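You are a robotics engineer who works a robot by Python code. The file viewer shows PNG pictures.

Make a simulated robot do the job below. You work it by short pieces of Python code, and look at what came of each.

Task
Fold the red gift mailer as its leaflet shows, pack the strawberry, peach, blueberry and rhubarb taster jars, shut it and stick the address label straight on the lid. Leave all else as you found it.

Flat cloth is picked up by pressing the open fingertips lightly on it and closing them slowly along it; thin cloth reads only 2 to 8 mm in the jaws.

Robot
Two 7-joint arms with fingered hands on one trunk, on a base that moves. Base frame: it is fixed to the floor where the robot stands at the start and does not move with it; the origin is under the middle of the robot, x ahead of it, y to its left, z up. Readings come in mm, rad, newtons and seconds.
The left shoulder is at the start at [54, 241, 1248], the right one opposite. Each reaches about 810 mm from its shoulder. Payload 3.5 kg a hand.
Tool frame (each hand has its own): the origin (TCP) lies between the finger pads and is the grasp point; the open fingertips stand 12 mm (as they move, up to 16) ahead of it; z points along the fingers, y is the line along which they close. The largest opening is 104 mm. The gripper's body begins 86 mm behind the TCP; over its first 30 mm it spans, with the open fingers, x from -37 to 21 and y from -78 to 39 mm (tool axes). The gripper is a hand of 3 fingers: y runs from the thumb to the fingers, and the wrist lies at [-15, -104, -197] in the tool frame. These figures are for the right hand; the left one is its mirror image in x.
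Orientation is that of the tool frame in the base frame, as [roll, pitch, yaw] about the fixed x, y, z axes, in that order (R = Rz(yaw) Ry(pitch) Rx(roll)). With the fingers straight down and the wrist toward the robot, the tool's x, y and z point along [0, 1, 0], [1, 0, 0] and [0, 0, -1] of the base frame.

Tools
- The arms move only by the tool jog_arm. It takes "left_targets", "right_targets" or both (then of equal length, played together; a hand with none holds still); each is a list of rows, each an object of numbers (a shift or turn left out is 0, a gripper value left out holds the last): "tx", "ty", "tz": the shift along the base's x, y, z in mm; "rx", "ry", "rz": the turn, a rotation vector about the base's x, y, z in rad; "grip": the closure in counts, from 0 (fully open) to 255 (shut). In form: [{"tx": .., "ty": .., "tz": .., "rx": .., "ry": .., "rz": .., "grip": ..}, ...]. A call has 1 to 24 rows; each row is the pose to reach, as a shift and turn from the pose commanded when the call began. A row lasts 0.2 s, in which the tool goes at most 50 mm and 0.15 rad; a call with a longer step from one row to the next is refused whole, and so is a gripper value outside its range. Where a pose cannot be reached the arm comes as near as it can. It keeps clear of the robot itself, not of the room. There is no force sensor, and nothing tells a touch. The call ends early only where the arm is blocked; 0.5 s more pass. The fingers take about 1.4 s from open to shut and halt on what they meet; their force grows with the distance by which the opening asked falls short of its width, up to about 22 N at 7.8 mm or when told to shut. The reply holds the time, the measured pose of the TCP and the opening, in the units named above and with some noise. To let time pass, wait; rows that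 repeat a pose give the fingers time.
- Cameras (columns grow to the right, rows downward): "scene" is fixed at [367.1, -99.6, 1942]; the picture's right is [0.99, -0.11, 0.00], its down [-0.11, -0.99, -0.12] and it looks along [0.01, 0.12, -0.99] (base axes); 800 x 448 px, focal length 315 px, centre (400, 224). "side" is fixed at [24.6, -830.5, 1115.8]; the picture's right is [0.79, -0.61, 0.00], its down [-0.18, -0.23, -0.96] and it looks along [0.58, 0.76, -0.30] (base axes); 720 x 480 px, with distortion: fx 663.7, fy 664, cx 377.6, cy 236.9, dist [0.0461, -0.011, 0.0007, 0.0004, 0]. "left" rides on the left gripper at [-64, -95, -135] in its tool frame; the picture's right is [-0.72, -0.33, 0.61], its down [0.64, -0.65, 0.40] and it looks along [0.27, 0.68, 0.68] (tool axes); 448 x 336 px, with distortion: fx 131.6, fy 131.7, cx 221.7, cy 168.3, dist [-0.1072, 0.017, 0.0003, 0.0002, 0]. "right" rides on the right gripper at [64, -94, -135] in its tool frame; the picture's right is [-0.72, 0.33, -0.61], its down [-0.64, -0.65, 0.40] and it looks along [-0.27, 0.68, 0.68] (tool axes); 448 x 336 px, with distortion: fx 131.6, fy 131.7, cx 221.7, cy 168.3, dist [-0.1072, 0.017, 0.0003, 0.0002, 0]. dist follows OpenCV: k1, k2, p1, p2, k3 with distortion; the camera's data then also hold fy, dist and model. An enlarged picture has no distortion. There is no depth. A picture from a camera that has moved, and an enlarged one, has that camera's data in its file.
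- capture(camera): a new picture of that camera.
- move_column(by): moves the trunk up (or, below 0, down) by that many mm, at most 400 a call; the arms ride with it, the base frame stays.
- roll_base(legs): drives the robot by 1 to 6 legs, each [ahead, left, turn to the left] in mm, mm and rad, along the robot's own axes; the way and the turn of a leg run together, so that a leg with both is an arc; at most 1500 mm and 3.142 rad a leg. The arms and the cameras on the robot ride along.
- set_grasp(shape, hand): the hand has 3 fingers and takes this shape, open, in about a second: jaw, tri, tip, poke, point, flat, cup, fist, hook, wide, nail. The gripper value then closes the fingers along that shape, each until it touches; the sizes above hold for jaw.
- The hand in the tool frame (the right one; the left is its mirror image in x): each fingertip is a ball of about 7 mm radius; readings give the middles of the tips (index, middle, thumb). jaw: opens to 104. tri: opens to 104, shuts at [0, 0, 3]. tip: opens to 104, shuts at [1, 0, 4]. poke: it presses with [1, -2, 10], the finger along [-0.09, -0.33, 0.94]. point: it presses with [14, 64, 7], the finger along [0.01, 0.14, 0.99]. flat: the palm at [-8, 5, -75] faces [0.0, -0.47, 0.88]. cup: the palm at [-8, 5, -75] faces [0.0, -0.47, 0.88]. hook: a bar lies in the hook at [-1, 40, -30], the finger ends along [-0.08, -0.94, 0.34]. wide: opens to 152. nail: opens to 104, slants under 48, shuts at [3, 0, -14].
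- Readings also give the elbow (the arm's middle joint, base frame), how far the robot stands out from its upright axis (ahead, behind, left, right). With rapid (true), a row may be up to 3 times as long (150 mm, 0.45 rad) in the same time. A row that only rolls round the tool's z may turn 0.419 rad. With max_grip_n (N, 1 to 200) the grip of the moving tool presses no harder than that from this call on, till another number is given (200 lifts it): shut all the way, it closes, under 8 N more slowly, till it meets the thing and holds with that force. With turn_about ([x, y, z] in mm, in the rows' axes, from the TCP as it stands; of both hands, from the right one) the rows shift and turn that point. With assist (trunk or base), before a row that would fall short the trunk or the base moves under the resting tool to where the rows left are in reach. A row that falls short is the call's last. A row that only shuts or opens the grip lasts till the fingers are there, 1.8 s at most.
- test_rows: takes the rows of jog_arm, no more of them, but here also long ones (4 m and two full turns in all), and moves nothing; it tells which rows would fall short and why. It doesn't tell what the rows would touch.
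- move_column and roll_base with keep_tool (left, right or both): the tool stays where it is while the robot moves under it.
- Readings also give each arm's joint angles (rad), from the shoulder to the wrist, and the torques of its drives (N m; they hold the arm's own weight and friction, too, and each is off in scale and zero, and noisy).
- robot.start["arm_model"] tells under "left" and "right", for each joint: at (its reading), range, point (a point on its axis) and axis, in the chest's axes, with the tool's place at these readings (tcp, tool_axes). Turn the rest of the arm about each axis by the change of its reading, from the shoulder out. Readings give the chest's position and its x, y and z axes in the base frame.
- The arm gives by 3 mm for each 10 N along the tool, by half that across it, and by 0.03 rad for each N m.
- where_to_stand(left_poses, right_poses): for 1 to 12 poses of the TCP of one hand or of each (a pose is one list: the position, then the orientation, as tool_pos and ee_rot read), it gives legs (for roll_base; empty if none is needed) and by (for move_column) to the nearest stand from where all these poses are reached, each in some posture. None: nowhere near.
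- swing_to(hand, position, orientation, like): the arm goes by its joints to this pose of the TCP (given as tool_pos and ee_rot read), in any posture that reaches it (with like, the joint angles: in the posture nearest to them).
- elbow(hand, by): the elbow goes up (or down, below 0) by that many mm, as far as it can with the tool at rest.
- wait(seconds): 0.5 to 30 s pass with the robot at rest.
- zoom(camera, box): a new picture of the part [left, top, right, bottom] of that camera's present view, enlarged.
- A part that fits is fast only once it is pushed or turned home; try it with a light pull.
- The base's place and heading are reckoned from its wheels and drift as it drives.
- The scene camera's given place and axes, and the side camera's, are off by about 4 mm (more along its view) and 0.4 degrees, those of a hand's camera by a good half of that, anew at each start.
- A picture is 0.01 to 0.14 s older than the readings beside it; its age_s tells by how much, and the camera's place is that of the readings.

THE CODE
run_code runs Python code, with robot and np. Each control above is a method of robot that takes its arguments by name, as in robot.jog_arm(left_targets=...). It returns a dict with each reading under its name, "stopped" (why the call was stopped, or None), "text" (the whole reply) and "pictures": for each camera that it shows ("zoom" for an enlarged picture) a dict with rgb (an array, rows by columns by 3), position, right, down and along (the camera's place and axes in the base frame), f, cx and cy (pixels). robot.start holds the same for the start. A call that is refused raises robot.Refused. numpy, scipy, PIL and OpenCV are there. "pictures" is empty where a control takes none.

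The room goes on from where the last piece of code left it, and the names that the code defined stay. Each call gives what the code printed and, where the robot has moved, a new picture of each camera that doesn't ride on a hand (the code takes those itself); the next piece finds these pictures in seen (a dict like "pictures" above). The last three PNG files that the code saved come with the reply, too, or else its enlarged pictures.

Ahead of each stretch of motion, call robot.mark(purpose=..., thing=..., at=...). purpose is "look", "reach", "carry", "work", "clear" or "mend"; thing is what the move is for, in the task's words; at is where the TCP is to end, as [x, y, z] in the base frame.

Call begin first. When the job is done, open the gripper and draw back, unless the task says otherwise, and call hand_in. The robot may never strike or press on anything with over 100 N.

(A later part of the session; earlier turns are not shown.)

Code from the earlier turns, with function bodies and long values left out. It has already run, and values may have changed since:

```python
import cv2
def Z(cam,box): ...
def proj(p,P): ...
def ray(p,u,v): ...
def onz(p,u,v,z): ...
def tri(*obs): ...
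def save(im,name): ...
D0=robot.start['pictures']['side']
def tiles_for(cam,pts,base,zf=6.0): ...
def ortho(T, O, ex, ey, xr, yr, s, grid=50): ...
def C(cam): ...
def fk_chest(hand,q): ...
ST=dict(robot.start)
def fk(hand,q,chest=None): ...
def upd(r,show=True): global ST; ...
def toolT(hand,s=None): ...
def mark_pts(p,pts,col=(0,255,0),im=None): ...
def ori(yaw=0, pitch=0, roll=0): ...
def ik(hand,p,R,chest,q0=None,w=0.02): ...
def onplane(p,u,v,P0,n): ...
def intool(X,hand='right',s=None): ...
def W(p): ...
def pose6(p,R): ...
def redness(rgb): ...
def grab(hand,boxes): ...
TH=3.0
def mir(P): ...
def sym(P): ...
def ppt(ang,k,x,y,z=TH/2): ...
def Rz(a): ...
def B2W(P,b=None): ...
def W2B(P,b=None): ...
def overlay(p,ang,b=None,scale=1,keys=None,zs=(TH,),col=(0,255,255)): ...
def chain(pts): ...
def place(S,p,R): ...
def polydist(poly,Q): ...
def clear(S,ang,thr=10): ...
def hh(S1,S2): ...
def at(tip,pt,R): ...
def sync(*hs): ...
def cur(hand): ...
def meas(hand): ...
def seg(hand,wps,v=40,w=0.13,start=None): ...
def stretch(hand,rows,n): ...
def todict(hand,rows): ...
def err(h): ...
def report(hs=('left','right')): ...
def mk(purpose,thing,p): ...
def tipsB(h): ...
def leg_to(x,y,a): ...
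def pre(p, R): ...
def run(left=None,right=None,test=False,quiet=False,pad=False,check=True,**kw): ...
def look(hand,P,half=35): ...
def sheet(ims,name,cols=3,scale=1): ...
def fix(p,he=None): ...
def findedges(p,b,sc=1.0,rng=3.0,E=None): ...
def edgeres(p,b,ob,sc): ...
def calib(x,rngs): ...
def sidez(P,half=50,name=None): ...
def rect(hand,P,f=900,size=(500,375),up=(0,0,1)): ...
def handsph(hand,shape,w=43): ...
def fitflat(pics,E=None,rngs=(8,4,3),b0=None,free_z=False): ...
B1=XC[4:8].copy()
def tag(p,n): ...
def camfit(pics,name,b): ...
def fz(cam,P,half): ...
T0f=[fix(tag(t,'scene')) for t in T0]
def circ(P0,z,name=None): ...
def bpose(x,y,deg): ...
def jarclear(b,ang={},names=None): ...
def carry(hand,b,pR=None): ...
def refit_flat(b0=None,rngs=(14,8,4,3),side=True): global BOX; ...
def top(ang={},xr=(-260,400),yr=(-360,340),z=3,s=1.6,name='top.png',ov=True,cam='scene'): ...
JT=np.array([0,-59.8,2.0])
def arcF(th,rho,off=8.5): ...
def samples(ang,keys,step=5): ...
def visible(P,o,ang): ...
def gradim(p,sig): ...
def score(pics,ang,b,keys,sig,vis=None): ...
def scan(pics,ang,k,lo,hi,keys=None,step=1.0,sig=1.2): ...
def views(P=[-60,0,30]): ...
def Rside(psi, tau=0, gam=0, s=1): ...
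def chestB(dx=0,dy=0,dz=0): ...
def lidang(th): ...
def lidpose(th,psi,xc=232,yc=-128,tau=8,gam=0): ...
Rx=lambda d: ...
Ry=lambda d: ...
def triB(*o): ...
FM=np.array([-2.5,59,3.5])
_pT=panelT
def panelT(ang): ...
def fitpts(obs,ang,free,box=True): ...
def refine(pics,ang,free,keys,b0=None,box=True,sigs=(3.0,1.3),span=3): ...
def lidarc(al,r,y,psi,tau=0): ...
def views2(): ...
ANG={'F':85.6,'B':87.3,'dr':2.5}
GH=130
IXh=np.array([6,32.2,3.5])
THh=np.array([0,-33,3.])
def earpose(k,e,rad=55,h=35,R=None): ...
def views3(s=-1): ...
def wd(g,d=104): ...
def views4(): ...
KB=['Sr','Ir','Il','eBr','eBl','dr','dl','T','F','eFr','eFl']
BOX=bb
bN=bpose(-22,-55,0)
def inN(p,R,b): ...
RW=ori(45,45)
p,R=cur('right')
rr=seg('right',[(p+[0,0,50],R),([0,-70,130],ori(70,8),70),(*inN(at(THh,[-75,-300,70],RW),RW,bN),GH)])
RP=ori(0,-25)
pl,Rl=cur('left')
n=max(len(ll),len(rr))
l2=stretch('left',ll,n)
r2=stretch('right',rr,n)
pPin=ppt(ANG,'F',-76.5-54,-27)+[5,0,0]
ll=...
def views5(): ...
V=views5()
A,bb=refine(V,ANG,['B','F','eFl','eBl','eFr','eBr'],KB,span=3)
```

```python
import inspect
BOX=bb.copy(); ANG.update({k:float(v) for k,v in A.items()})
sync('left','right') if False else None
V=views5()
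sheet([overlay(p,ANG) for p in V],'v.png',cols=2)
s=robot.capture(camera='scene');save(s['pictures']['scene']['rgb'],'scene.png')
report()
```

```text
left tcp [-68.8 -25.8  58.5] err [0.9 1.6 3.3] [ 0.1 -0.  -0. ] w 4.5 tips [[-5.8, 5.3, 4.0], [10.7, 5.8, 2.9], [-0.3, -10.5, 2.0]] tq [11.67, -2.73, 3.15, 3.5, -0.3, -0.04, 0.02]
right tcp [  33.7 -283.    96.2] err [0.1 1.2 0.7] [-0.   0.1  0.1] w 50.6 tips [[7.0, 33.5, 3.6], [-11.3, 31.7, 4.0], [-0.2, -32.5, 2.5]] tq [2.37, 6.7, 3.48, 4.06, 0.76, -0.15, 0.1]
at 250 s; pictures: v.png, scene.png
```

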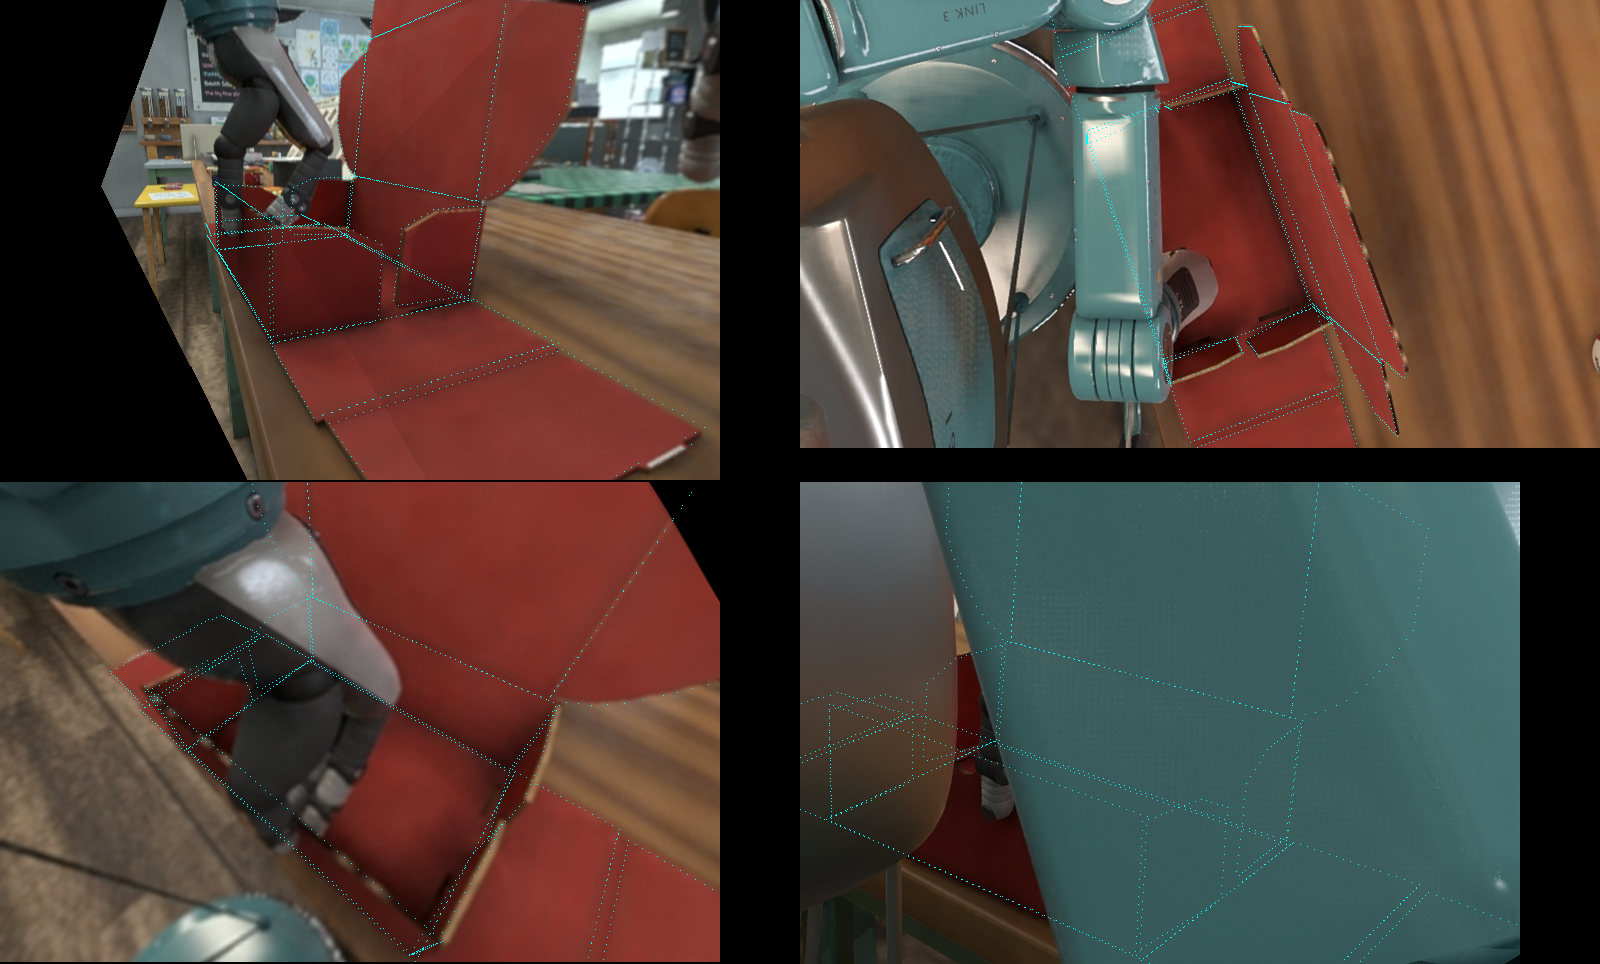

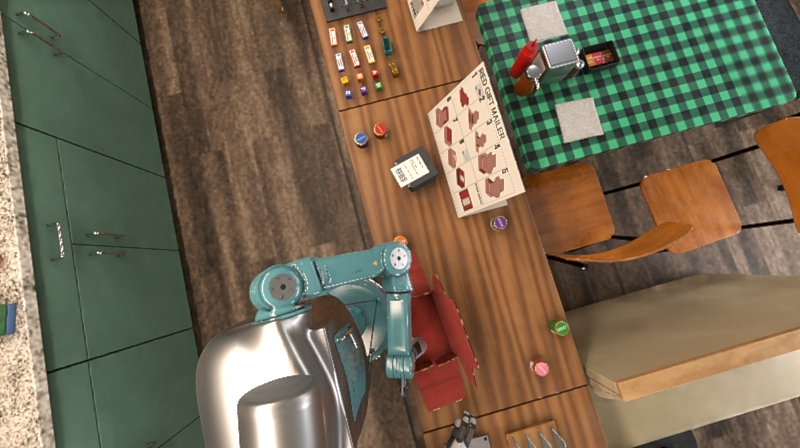

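```python
bN=bpose(-22,-56,0)
p0,R0=cur('left');print(p0)
bM=bpose(-75,-59,1.0)
def pitched(p,deg):
    c=np.array([77.5,0,0]);return c+Ry(deg)@(np.array(p,float)-c)
pl=pitched(p0+[-2,0,0],14);print(pl)
w1=inN(p0+[0,0,2],R0,bM);w2=inN(pl,R0,bN)
print(w1[0],w2[0],jarclear(bM,ANG,['peach']),jarclear(bN,ANG,['peach']))
rows=seg('left',[w1,w2],v=22)
mk('carry','red gift mailer',w2[0])
run(left=rows)
BOX=bN.copy()
V=[rect('right',[-20,-200,20],300,size=(720,480)),fz('scene',[0,-40,40],120),rect('left',[20,0,35],250,size=(720,480)),fz('side',[0,-160,60],200)]
```

```text
[-69.66913892 -27.40312584  55.15288021]
[-53.89548866 -27.40312584  89.60188481]
[-13.31979134 -28.51869218  57.15288021] [ 55.0946782  -28.41223888  89.60188481] {'peach': 12.1} {'peach': 20.8}
t 252.0
left tcp [ 53.9 -26.9  93.1] err [-1.2  1.5  3.5] [ 0.2 -0.1  0.2] w 2.4 tips [[-5.5, 2.6, 3.8], [11.1, 4.4, 3.0], [-0.3, -8.8, 0.5]] tq [15.61, -1.79, 3.7, 2.7, -0.39, 0.09, 0.04]
at 252 s; pictures: scene, side, 836_zoom.png, 838_zoom.png, 839_zoom.png
```

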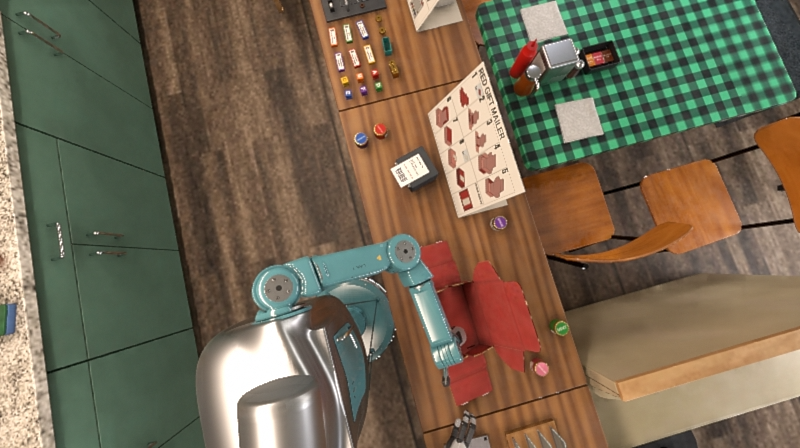

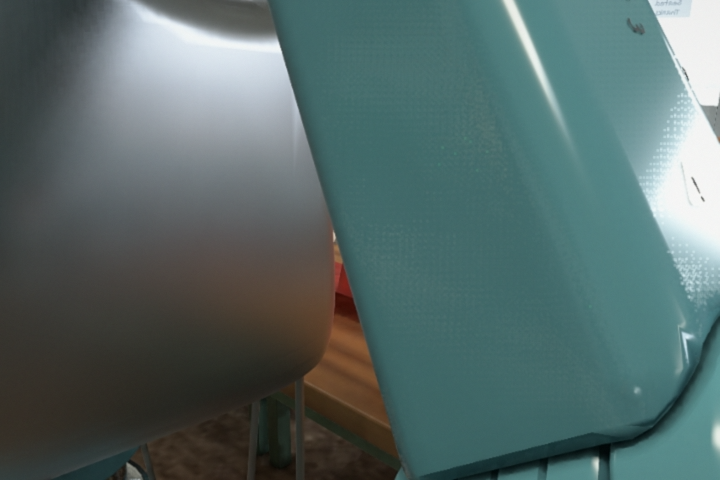

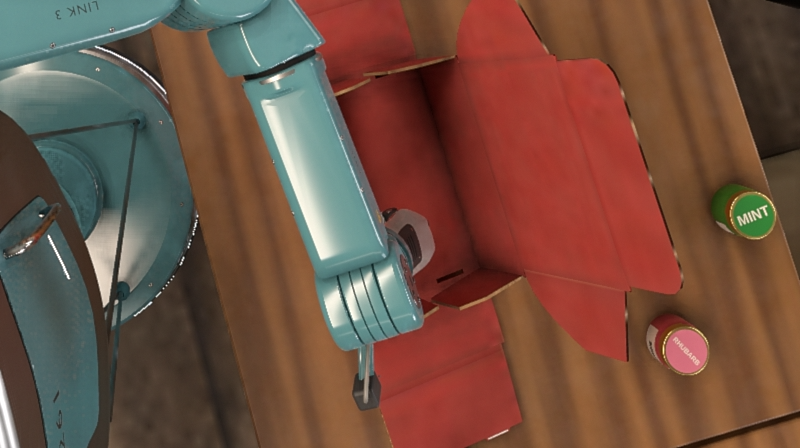

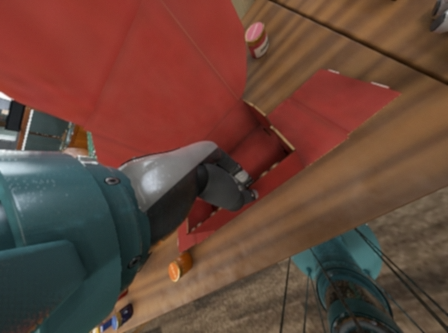

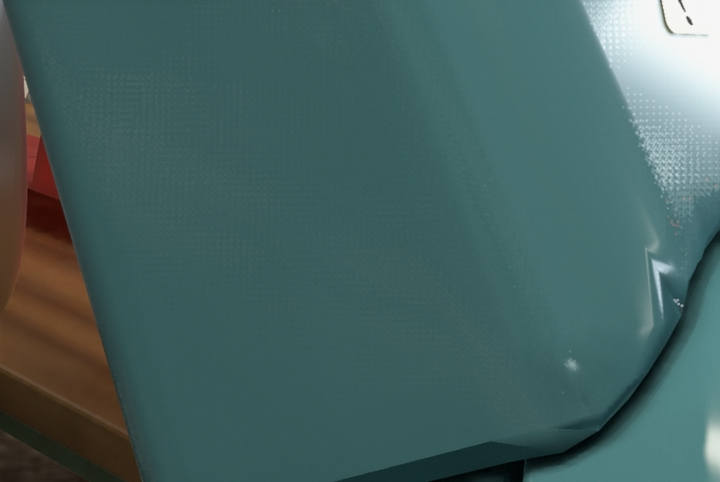

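```python
An=dict(ANG);An.update(F=85,pitch=-14,lift=37.6)
b0=BOX.copy();b0[:3]=B2W([4.6,0,0])
A,bb=refine(V[:3],An,['pitch','lift','roll','F','B'],KB+['L','Pr'],b0=b0)
sheet([overlay(p,A,bb) for p in V[:3]],'v.png',cols=2)
for pt in [(-70.6,-271),(-73,-198),(70.6,-271),(-45,-257)]:
    print(pt,W2B(B2W(ppt(A,'Ir',*pt,0),bb)).round(1))
```

```text
{'pitch': -13.8, 'lift': 33.9, 'roll': -0.1, 'F': 93.1, 'B': 82.2} move [0.9 0.9 0. ] -0.1 score 1101
(-70.6, -271) [ -70.3 -269.9   32.7]
(-73, -198) [ -72.5 -196.9   33.1]
(70.6, -271) [  66.8 -270.2   -1.1]
(-45, -257) [ -45.5 -256.    26.5]
at 252 s; pictures: v.png
```

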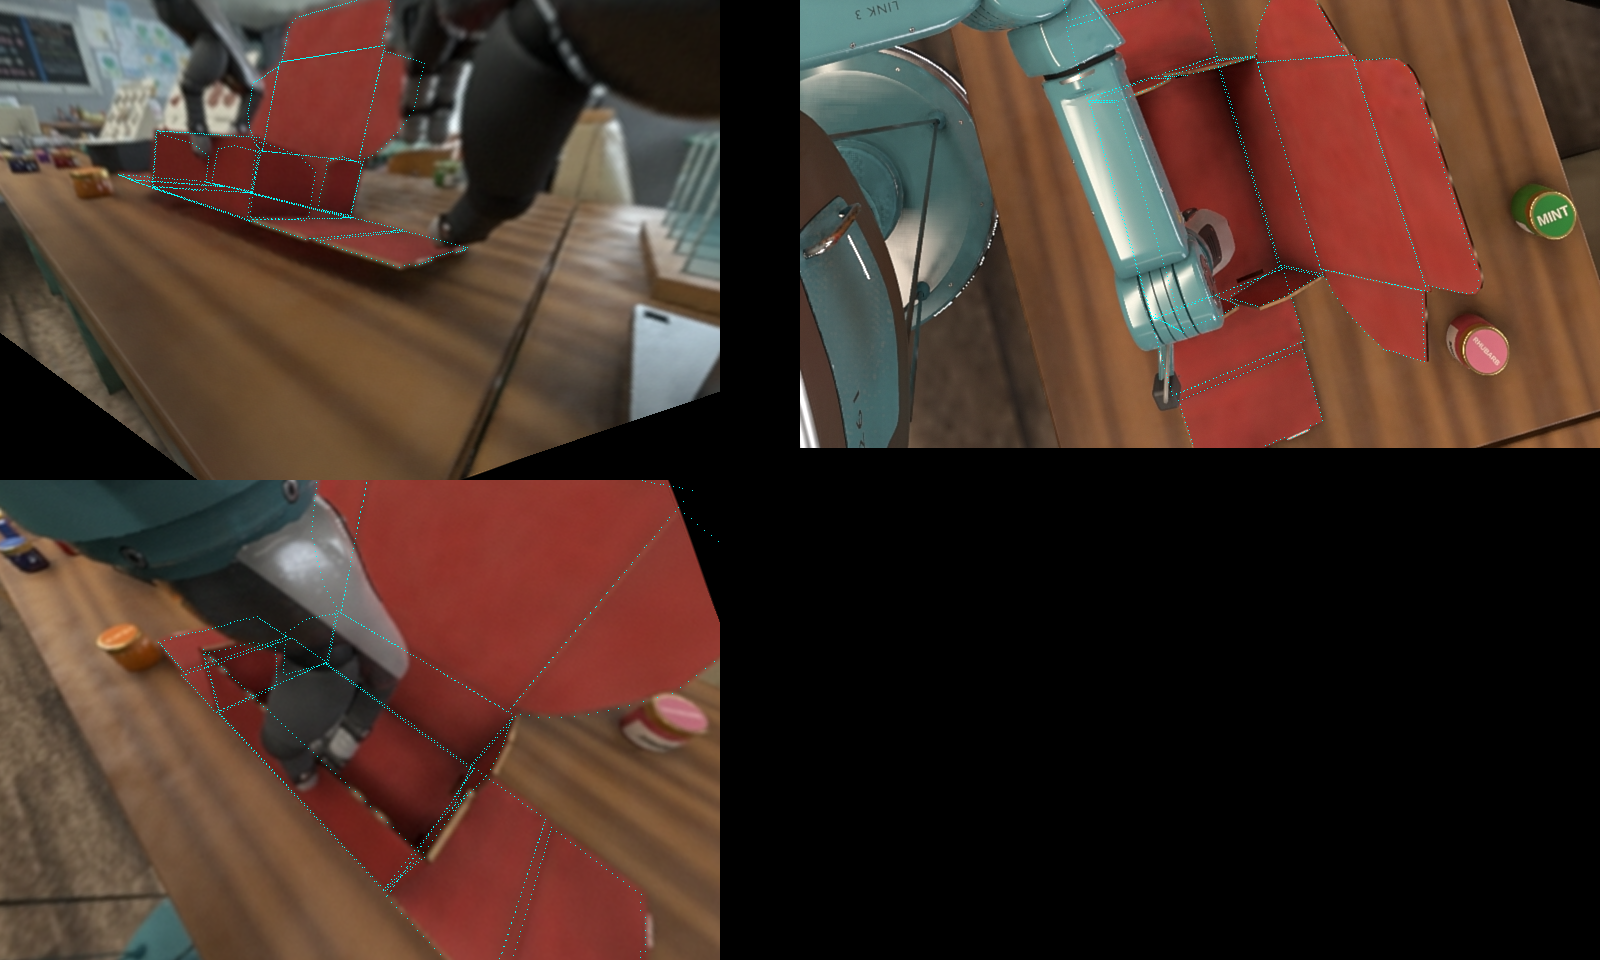

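```python
print(THh,IXh,JT,FM,GH)
BOX=bb.copy();At=dict(A)
RW=ori(45,45)
SR=handsph('right','jaw',51)
for tp in [(-80,-280,11),(-66,-266,11),(-58,-258,11),(-54,-254,11),(-50,-250,11),(-54,-254,10)]:
    p=at(THh,tp,RW);print(tp,p.round(),clear(place(SR,p,RW),At,12))
print(cur('right'))
print({k:place(SR,at(THh,(-54,-254,11),RW),RW)[k].round() for k in ['thumb']})
```

```text
[  0. -33.   3.] [ 6.  32.2  3.5] [  0.  -59.8   2. ] [-2.5 59.   3.5] 130
(-80, -280, 11) [ -65. -265.   36.] [('thumb', 'table', 3.1)]
(-66, -266, 11) [ -51. -251.   36.] [('thumb', 'table', 3.1), ('thumb', 'Ir', 8.7)]
(-58, -258, 11) [ -43. -243.   36.] [('thumb', 'table', 3.1), ('thumb', 'Ir', -0.0)]
(-54, -254, 11) [ -39. -239.   36.] [('thumb', 'table', 3.1), ('thumb', 'Ir', -4.0)]
(-50, -250, 11) [ -35. -235.   36.] [('thumb', 'table', 3.1), ('thumb', 'Ir', -8.3)]
(-54, -254, 10) [ -39. -239.   35.] [('thumb', 'table', 2.1), ('thumb', 'Ir', -3.7)]
(array([ -60.4530536 , -285.04357104,   95.45584412]), array([[-0.70828044,  0.49916872,  0.49916872],
       [ 0.70593117,  0.5008299 ,  0.5008299 ],
       [ 0.        ,  0.70710678, -0.70710678]]))
{'thumb': array([[-115., -308.,   75.,   18.],
       [-110., -304.,   71.,   17.],
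       [-106., -300.,   66.,   16.],
       [-101., -296.,   62.,   14.],
       [ -96., -292.,   57.,   13.],
       [ -92., -288.,   53.,   12.],
       [ -87., -284.,   48.,   11.],
       [ -87., -284.,   48.,   11.],
       [ -83., -281.,   43.,   10.],
       [ -79., -277.,   37.,   10.],
       [ -75., -274.,   32.,   10.],
       [ -71., -271.,   26.,    9.],
       [ -67., -267.,   20.,    8.],
       [ -67., -267.,   20.,    8.],
       [ -61., -261.,   16.,    8.],
       [ -54., -254.,   11.,    8.]])}
at 252 s; pictures: none, as the robot has not moved
```

```python
o=ortho(T0f,B2W([0,0,0]),Rz(BOX[3])[:,0],Rz(BOX[3])[:,1],(-300,300),(-700,-200),1.6)
save(o,'o.png')
sd=fix(tag(D0,'side'))
im=mark_pts(sd,[[-182,-404,101],[-182,-404,51],[-182,-404,0]])
save(im,'sd.png')
r=C('right');save(cv2.resize(r['rgb'],None,fx=2,fy=2,interpolation=cv2.INTER_CUBIC),'r.png')
print(W2B(ST['right_elbow']) if 'right_elbow' in ST else list(ST))
```

```text
[-467.12904824 -403.06349505  235.25953567]
at 252 s; pictures: o.png, sd.png, r.png
```

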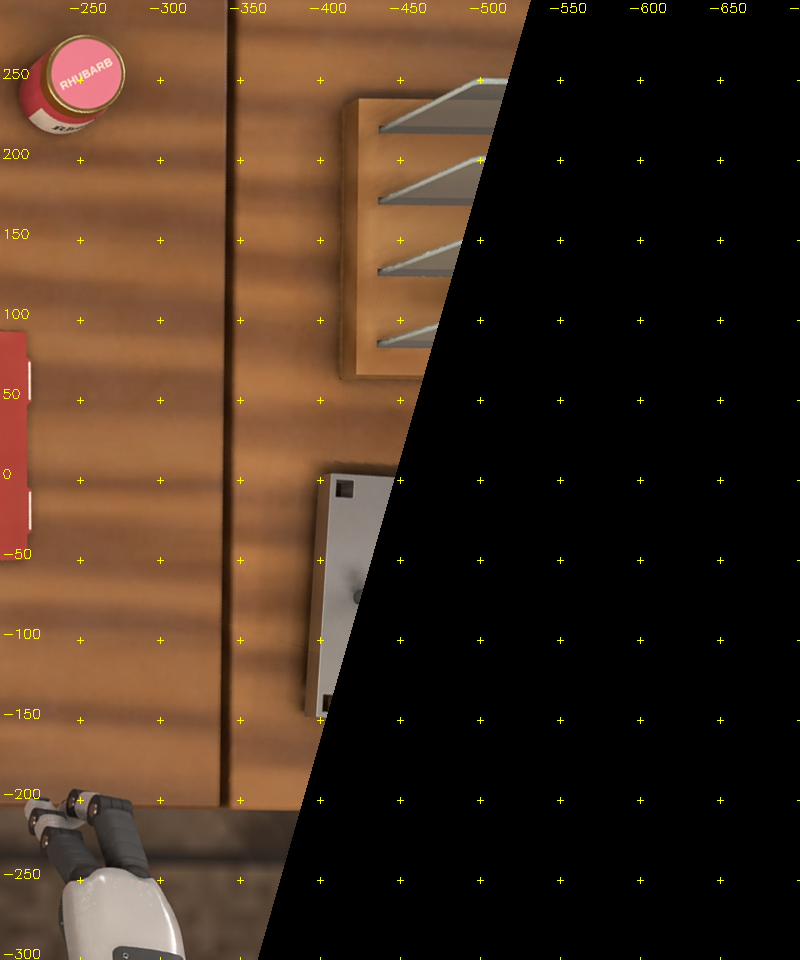

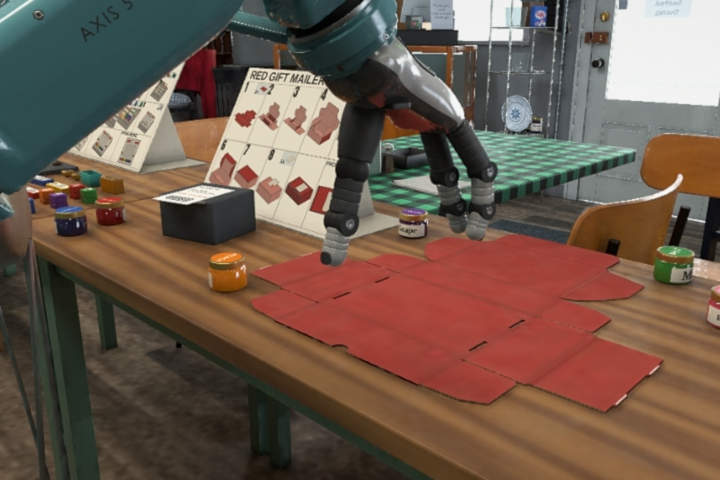

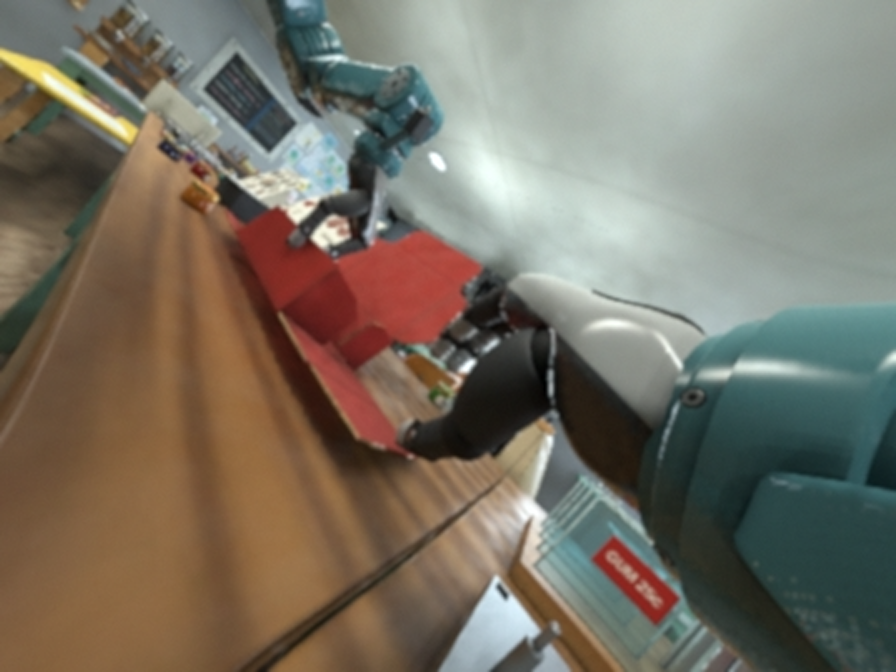

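```python
def obst(S):
    O={'pins':np.array([[*W2B(B2W([-22-72,-56+y,z],B1)),10] for y in(-425,-475,-525) for z in(20,45,70)]),
       'rack':np.array([[*W2B(B2W([-22+x,-56+y,z],B1)),10] for x in(80,130,170,220) for y in(-440,-490) for z in(30,70,110)])}
    return hh(S,O)
wA=(at(THh,(-84,-284,16),RW),RW,None,30);wB=(at(THh,(-76,-276,10.5),RW),RW,None,15);wC=(at(THh,(-57,-257,10.5),RW),RW,None,14)
rows=seg('right',[wA,wB,wC])
for p,R,g in rows: S=place(SR,p,R);print(p.round(),clear(S,At,8),obst(S))
mk('reach','red gift mailer, right end wall',wC[0])
run(right=rows)
V=[rect('right',[-50,-250,25],600,size=(720,480)),fz('scene',[0,-140,40],100),rect('left',[-50,-250,25],600,size=(720,480))]
sheet([overlay(p,At) for p in V],'v.png',cols=2)
```

```text
[ -65. -277.   68.] [] (62, 'body', 'pins')
[ -69. -269.   41.] [] (57, 'body', 'pins')
[ -61. -261.   36.] [('thumb', 'table', 2.6)] (51, 'body', 'pins')
[ -52. -252.   36.] [('thumb', 'table', 2.6)] (48, 'body', 'pins')
[ -42. -242.   36.] [('thumb', 'table', 2.6), ('thumb', 'Ir', -0.5)] (46, 'body', 'pins')
t 253.5
right tcp [ -42.9 -241.    36.4] err [-0.9  1.   0.4] [-0.   0.1  0.2] w 50.6 tips [[7.0, 33.5, 3.6], [-11.3, 31.7, 4.0], [-0.2, -32.5, 2.5]] tq [3.68, 4.97, 2.56, 4.04, 0.8, -0.37, 0.07]
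at 254 s; pictures: scene, side, v.png
```

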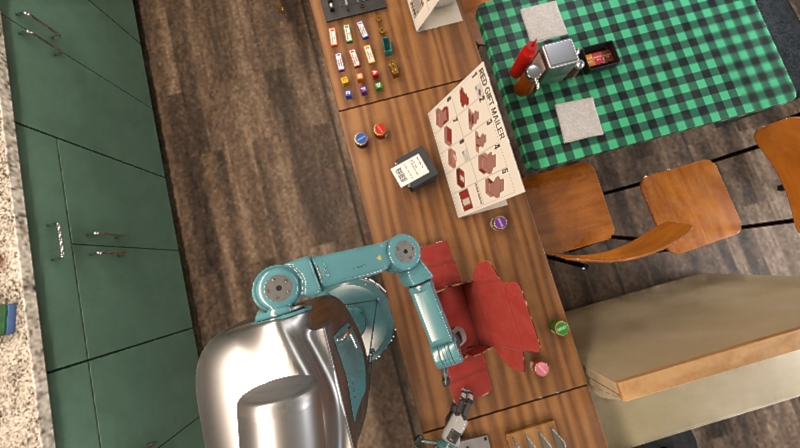

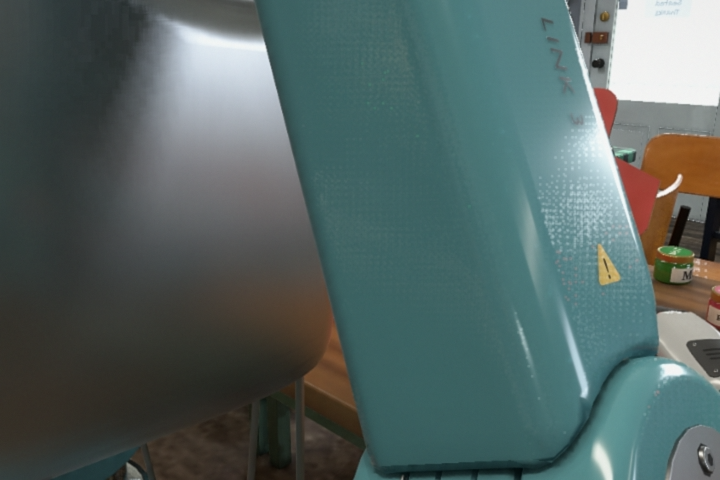

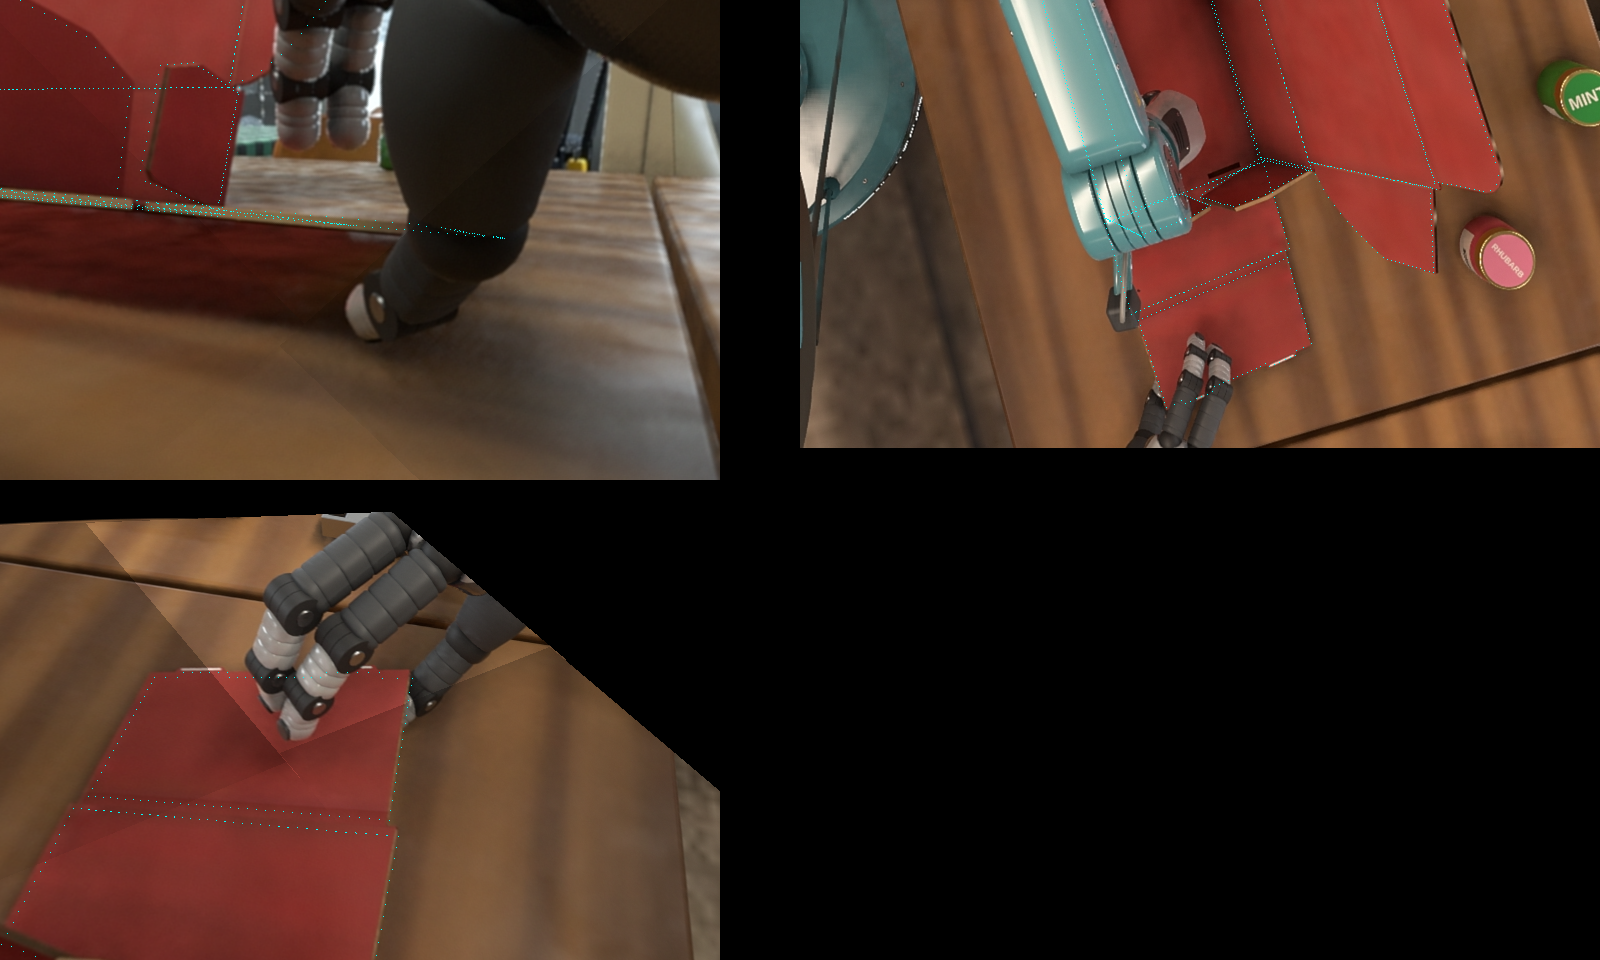

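```python
from scipy.optimize import brentq
bF=BOX.copy();bF[:3]=B2W([-4.2,0,0]);BOX=bF
def tilt(ang,phi):
    a=dict(ang);a.update(pitch=-phi,lift=155.5*np.sin(np.radians(phi))*0.95,roll=0);return a,np.array([155.5*(1-np.cos(np.radians(phi))),0,0])
def dist(S,a,keys,parts=None):
    return min([c[2] for c in clear({k:v for k,v in S.items() if parts is None or k in parts},a,200) if c[1] in keys])
def thumb_on(hand,a,sh,xc,yc,R,SH,key):
    f=lambda g:dist(place(SH,at(THh,ppt(a,key,xc,yc,-g),R),R),a,[key],['thumb'])
    g=7.0
    while f(g)<-0.3 and g<40:g+=0.5
    return at(THh,ppt(a,key,xc,yc,-g)+sh,R),g
pl0,Rl=cur('left');SL=handsph('left','jaw',2)
Aw=dict(ANG);Aw.update(F=93,B=84)
def lp(phi):
    c=np.array([77.5,0,0]);return c+Ry(phi-13.3)@(pl0-c)
plan=[(10,4,45,45,-58,-258,0),(6.5,10,45,46,-58,-258,0),(3,17,45,48,-58,-258,-1),(0,25,47,50,-57,-257,-3),(0,34,50,50,-56,-256,-4),(0,43,54,50,-54,-254,-4),(0,52,58,50,-52,-251,-4),(0,61,62,50,-50,-248,-4),(0,70,66,50,-48,-246,-4),(0,79,70,50,-46,-245,-4),(0,87,73,50,-45,-245,-4)]
Lr=[];Rr=[]
for phi,al,yw,pt,xc,yc,dz in plan:
    a,sh=tilt(Aw,phi);a['Sr']=al;R=ori(yw,pt);p,g=thumb_on('right',a,sh,xc,yc,R,SR,'Ir')
    pL=lp(phi)+[0,0,dz];Lr.append((pL,Rl,None));Rr.append((p,R,None))
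    S=place(SR,p-sh,R);print(phi,al,g,p.round(),(p+R@THh).round(),pL.round(),[c for c in clear(S,a,8) if c[:2]!=('thumb','Ir')],hh(place(SR,p,R),place(SL,pL,Rl)),obst(S))
run(left=Lr,right=Rr,test=True)
```

```text
10 4 14.0 [ -42. -244.   44.] [ -57. -259.   18.] [-56. -28.  82.] [] (168, 'index', 'cam') (52, 'body', 'pins')
6.5 10 13.0 [ -41. -244.   52.] [ -56. -258.   26.] [-60. -28.  74.] [] (158, 'index', 'cam') (52, 'body', 'pins')
3 17 11.0 [ -42. -241.   64.] [ -56. -255.   38.] [-65. -28.  64.] [] (145, 'index', 'cam') (57, 'body', 'pins')
0 25 9.0 [ -44. -234.   79.] [ -57. -248.   52.] [-68. -28.  55.] [] (128, 'index', 'cam') (61, 'body', 'pins')
0 34 8.0 [ -44. -223.   99.] [ -56. -237.   72.] [-68. -28.  54.] [] (109, 'index', 'cam') (69, 'body', 'pins')
0 43 8.0 [ -43. -208.  116.] [ -54. -223.   89.] [-68. -28.  54.] [] (91, 'index', 'cam') (74, 'body', 'pins')
0 52 8.0 [ -42. -190.  130.] [ -52. -206.  102.] [-68. -28.  54.] [] (72, 'index', 'cam') (78, 'body', 'pins')
0 61 8.0 [ -41. -171.  140.] [ -50. -188.  113.] [-68. -28.  54.] [] (54, 'index', 'cam') (84, 'body', 'pins')
0 70 8.0 [ -40. -152.  148.] [ -48. -169.  121.] [-68. -28.  54.] [] (38, 'index', 'cam') (91, 'body', 'pins')
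0 79 8.0 [ -40. -132.  154.] [ -46. -150.  127.] [-68. -28.  54.] [] (24, 'index', 'cam') (99, 'body', 'pins')
0 87 8.0 [ -39. -114.  158.] [ -45. -132.  130.] [-68. -28.  54.] [] (16, 'index', 'cam') (109, 'body', 'pins')
every row is in reach
at 254 s; pictures: scene, side
```

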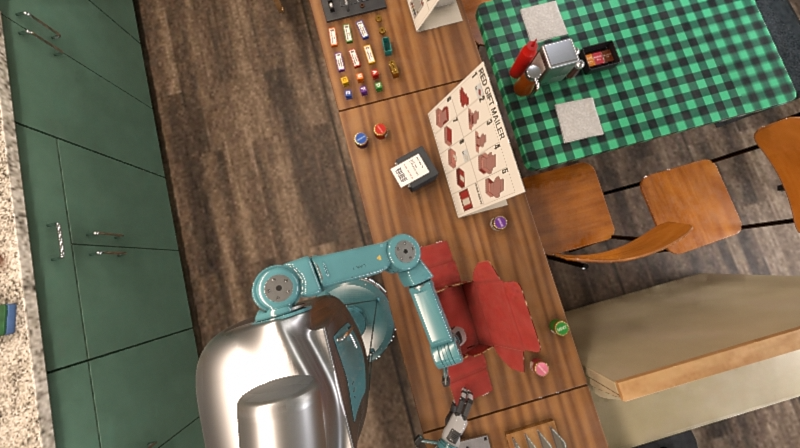

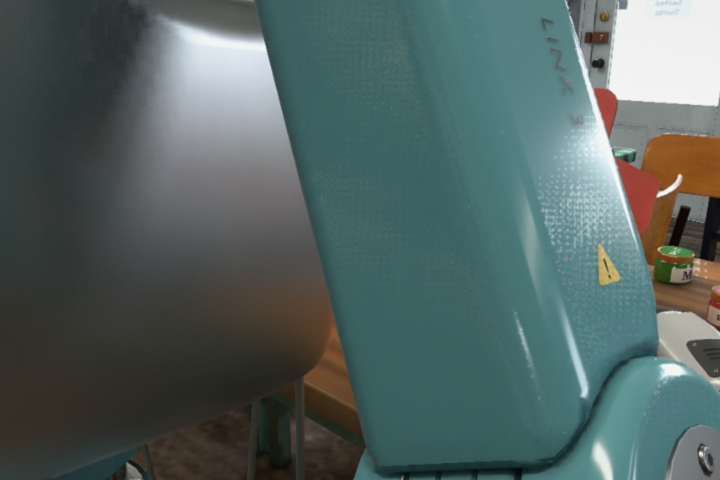

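```python
Lr=[(p+[0,0,-2 if i>=3 else 0],R,g) for i,(p,R,g) in enumerate(Lr)]
mk('work','red gift mailer, right end wall',Rr[6][0])
run(left=Lr[:7],right=Rr[:7])
V=[rect('right',[0,-130,50],380,size=(720,480)),fz('scene',[0,-40,40],120),rect('left',[-20,-130,40],380,size=(720,480))]
An=dict(Aw);An.update(Sr=46,Pr=7,Ir=7,pitch=0,lift=0,roll=0)
A,bb=refine(V,An,['Sr','Pr','Ir','F','B'],KB+['L','Pr'])
sheet([overlay(p,A,bb) for p in V],'v.png',cols=2)
```

```text
t 255.4
left tcp [-66.8 -26.8  55.3] err [1.  1.7 3.5] [ 0.1 -0.5  0.2] w 0.6 tips [[-5.2, 3.0, 3.2], [11.1, 4.4, 3.0], [-0.3, -11.6, 3.6]] tq [12.4, -1.21, 2.64, 2.09, 0.18, 0.0, -0.03]
right tcp [ -43.7 -192.   131.6] err [-1.7 -1.6  1.9] [ 0.1 -0.3  0.1] w 51.3 tips [[7.0, 33.5, 3.6], [-11.3, 31.7, 4.0], [0.0, -34.0, 2.6]] tq [4.36, 5.02, 3.09, 4.19, 1.02, -0.18, 0.07]
{'Sr': 44.5, 'Pr': 9.1, 'Ir': 8.8, 'F': 92.5, 'B': 82.4} move [ 0.5 -1.   0. ] 0.5 score 933
at 255 s; pictures: scene, side, v.png
```

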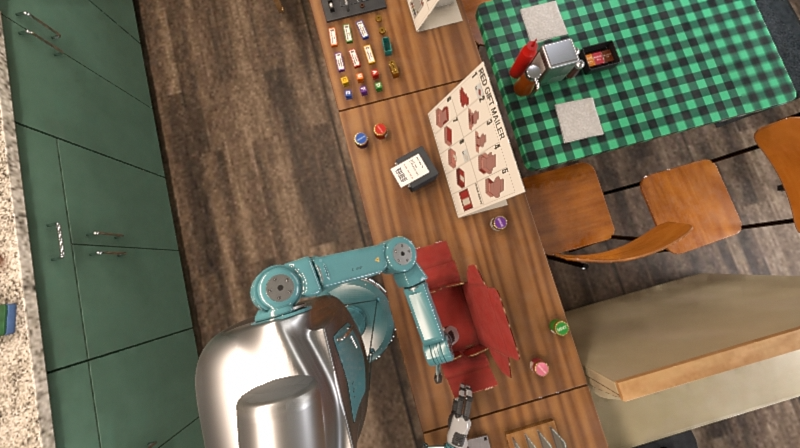

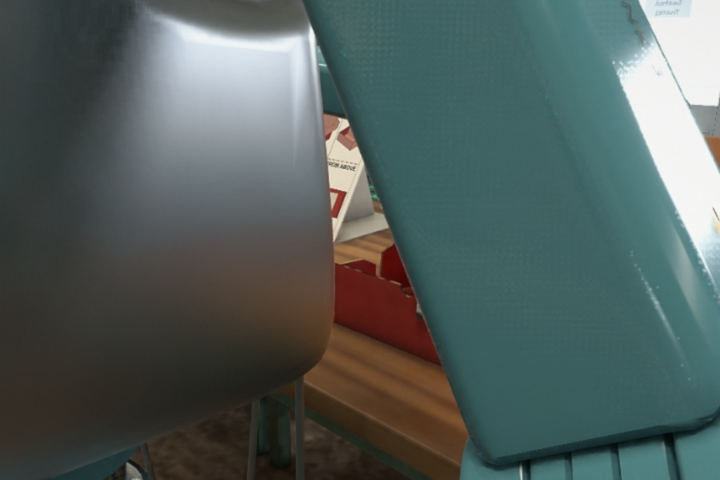

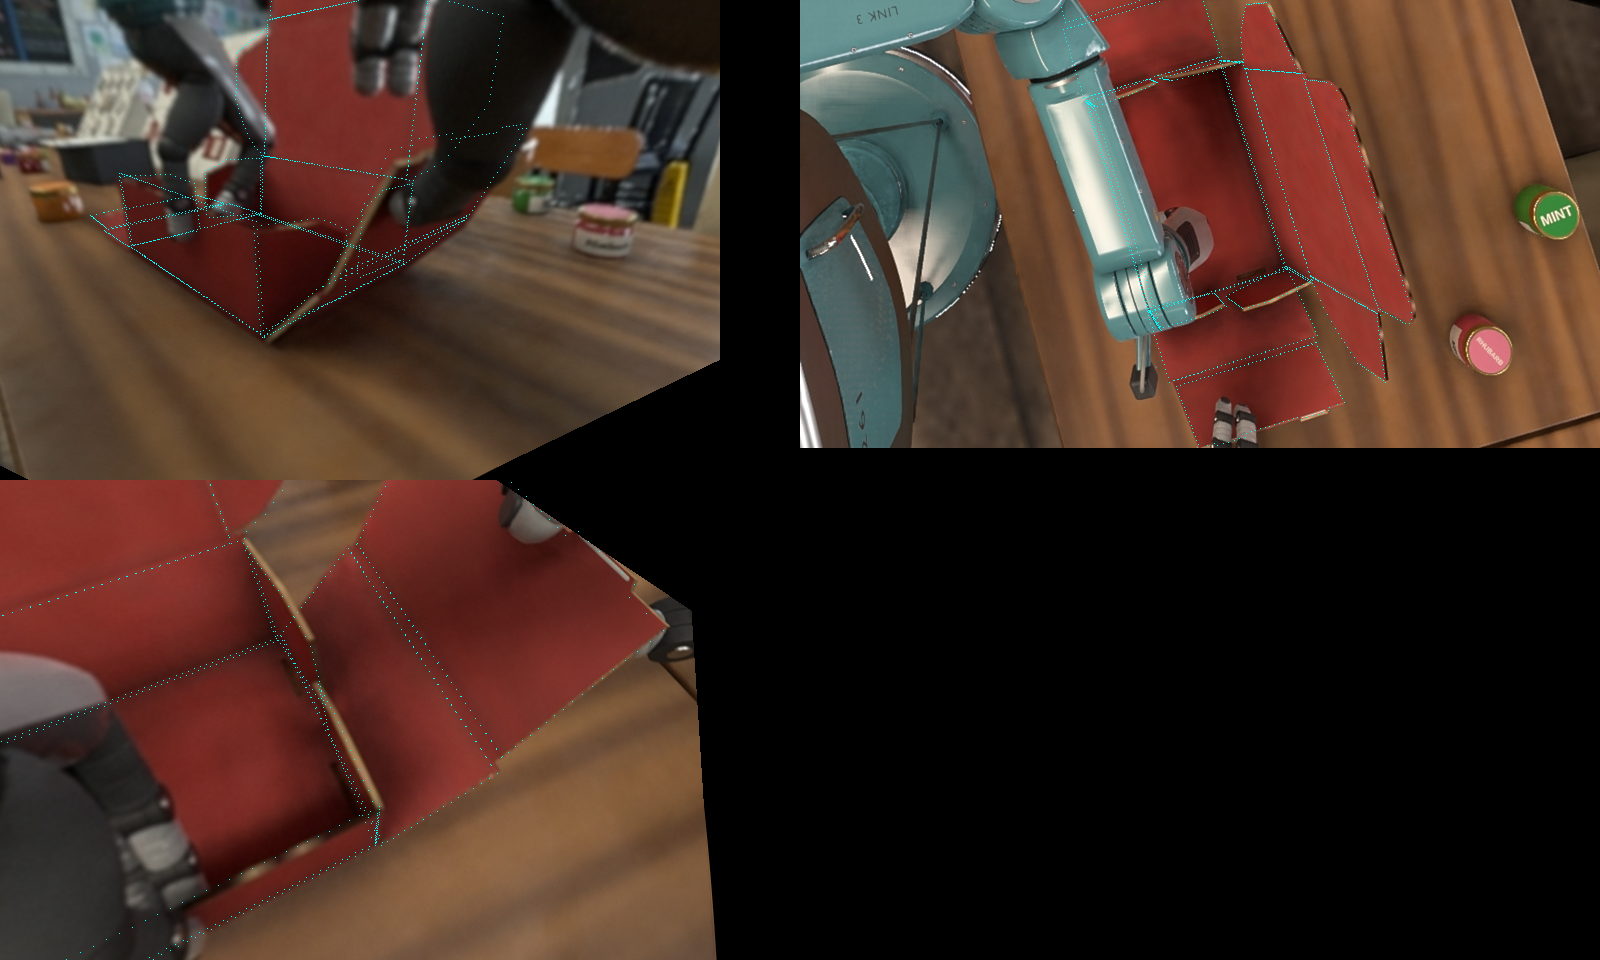

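```python
BOX=bb.copy();Aw.update(B=83,F=92.5,pitch=0,lift=0,roll=0)
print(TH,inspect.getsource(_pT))
pL,Rl=cur('left')
print('now',tipsB('right')[2].round(1),ppt(A,'Ir',-52,-251,-7.5).round(1))
R1=[]
for al,pp,yw,xc,yc in [(53,9,62,-50,-248),(62,9,66,-47,-246),(71,9,71,-43,-245),(79,9,76,-39,-244),(87,9,80,-35,-243)]:
    a=dict(Aw,Sr=al,Pr=pp,Ir=pp);R=ori(yw,50);p=at(THh,ppt(a,'Ir',xc,yc,-5.5),R);R1.append((p,R,None))
    S=place(SR,p,R);print(al,p.round(),[c for c in clear(S,a,8) if c[:2]!=('thumb','Ir')],hh(S,place(SL,pL,Rl)),obst(S))
def g_of(dd): return float(np.clip((59.5-dd/2)/0.2045,0,255))
def rollrows(s,xc,A0):
    # s=-1 right wall (right hand), s=+1 left wall
    k='r' if s<0 else 'l';out=[]
    for S_,phi,d,zt,pit,dd in [(64,2,56,None,44,70),(72,14,55,None,45,70),(81,18,54,None,45,70),(89,22,53,None,45,70),(90,40,53,None,43,72),(90,58,53,None,38,74),(90,74,52,62,0,0),(90,90,51,60,0,0),(90,105,50,58,0,0),(90,120,49,56,0,0),(90,135,47,53,0,0),(90,150,45,50,0,0),(90,165,43,47,0,0)]:
        a=dict(A0);a.update({'S'+k:S_,'P'+k:phi/2,'I'+k:phi/2})
        F=ppt(a,'I'+k,xc,s*(198+d),-6.5 if S_>64 else -11)
        if zt is not None:
            T=ppt(a,'S'+k,xc,s*(115.5+zt),-(7.5 if phi<100 else 5));v=F-T;pit=np.degrees(np.arctan2(v[2],-s*v[1]));dd=np.linalg.norm(v)
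        R=ori(-s*90,pit);p=F-R@np.array([0,dd/2,3.5]);out.append((p,R,g_of(dd),a,pit,dd))
    return out
RR2=rollrows(-1,-2,dict(Aw,F=84))
RH=ori(-45,0);pH=np.array([0,50,8.]);SH=place(handsph('left','jaw',104),pH,RH)
print('hold',clear(SH,dict(Aw,F=84),14))
for p,R,g,a,pit,dd in RR2:
    S=place(handsph('right','jaw',dd-14.6),p,R);print(a['Sr'],2*a['Pr'],p.round(),round(pit),round(dd),round(g),clear(S,a,4),hh(S,SH),obst(S))
run(right=R1+[(p,R,g) for p,R,g,*_ in RR2],test=True)
run(left=[(pH+[0,0,80],RH,0),(pH,RH,0)],test=True)
```

```text
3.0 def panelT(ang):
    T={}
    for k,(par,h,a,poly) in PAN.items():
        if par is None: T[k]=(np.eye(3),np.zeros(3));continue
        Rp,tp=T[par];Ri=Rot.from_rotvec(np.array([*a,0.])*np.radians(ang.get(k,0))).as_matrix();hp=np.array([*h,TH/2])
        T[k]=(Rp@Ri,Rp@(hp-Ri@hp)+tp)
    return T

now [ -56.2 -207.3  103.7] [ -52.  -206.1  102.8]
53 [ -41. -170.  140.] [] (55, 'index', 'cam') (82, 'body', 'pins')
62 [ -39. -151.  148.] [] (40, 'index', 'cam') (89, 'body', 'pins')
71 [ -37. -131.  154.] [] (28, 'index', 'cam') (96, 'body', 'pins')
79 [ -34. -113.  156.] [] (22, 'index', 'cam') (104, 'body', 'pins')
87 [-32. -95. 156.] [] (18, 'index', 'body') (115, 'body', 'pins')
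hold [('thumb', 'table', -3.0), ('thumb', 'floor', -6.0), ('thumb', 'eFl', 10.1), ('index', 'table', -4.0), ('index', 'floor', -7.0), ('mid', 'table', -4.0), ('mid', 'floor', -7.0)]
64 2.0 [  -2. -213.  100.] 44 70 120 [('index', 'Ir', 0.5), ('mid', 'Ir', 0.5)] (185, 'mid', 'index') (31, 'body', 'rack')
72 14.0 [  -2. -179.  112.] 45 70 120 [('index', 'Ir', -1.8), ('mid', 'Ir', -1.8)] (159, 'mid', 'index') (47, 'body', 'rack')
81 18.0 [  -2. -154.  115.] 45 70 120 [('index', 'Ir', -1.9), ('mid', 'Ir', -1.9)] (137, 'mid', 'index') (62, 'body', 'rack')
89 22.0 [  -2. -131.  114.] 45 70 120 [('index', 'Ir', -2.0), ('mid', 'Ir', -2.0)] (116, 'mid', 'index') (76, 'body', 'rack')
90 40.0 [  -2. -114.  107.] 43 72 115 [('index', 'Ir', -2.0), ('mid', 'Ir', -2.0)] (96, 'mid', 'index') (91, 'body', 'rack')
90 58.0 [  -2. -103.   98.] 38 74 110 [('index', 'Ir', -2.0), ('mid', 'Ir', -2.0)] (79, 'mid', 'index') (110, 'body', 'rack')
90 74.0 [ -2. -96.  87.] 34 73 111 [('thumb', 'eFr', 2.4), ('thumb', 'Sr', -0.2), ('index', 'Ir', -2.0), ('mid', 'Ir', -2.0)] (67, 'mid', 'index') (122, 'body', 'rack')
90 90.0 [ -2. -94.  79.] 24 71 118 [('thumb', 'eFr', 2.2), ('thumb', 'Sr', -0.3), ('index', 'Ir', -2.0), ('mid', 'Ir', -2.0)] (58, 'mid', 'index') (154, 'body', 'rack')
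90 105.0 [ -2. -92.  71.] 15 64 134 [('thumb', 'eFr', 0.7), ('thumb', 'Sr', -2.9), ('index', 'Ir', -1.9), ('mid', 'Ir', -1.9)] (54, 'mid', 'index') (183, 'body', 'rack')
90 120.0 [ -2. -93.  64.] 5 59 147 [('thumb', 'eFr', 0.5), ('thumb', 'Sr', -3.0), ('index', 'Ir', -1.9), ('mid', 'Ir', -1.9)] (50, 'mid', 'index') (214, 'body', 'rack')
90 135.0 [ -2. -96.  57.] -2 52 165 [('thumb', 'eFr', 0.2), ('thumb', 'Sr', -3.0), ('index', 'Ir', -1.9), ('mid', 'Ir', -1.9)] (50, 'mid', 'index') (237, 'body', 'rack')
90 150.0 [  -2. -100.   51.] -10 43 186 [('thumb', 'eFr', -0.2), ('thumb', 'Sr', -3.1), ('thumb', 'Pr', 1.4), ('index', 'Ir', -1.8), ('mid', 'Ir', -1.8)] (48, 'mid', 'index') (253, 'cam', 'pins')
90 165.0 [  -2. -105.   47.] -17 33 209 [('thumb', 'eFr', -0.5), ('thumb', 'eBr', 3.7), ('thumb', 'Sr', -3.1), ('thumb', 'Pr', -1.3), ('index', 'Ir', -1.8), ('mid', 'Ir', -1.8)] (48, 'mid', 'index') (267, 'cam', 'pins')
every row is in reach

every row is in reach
at 255 s; pictures: scene, side
```

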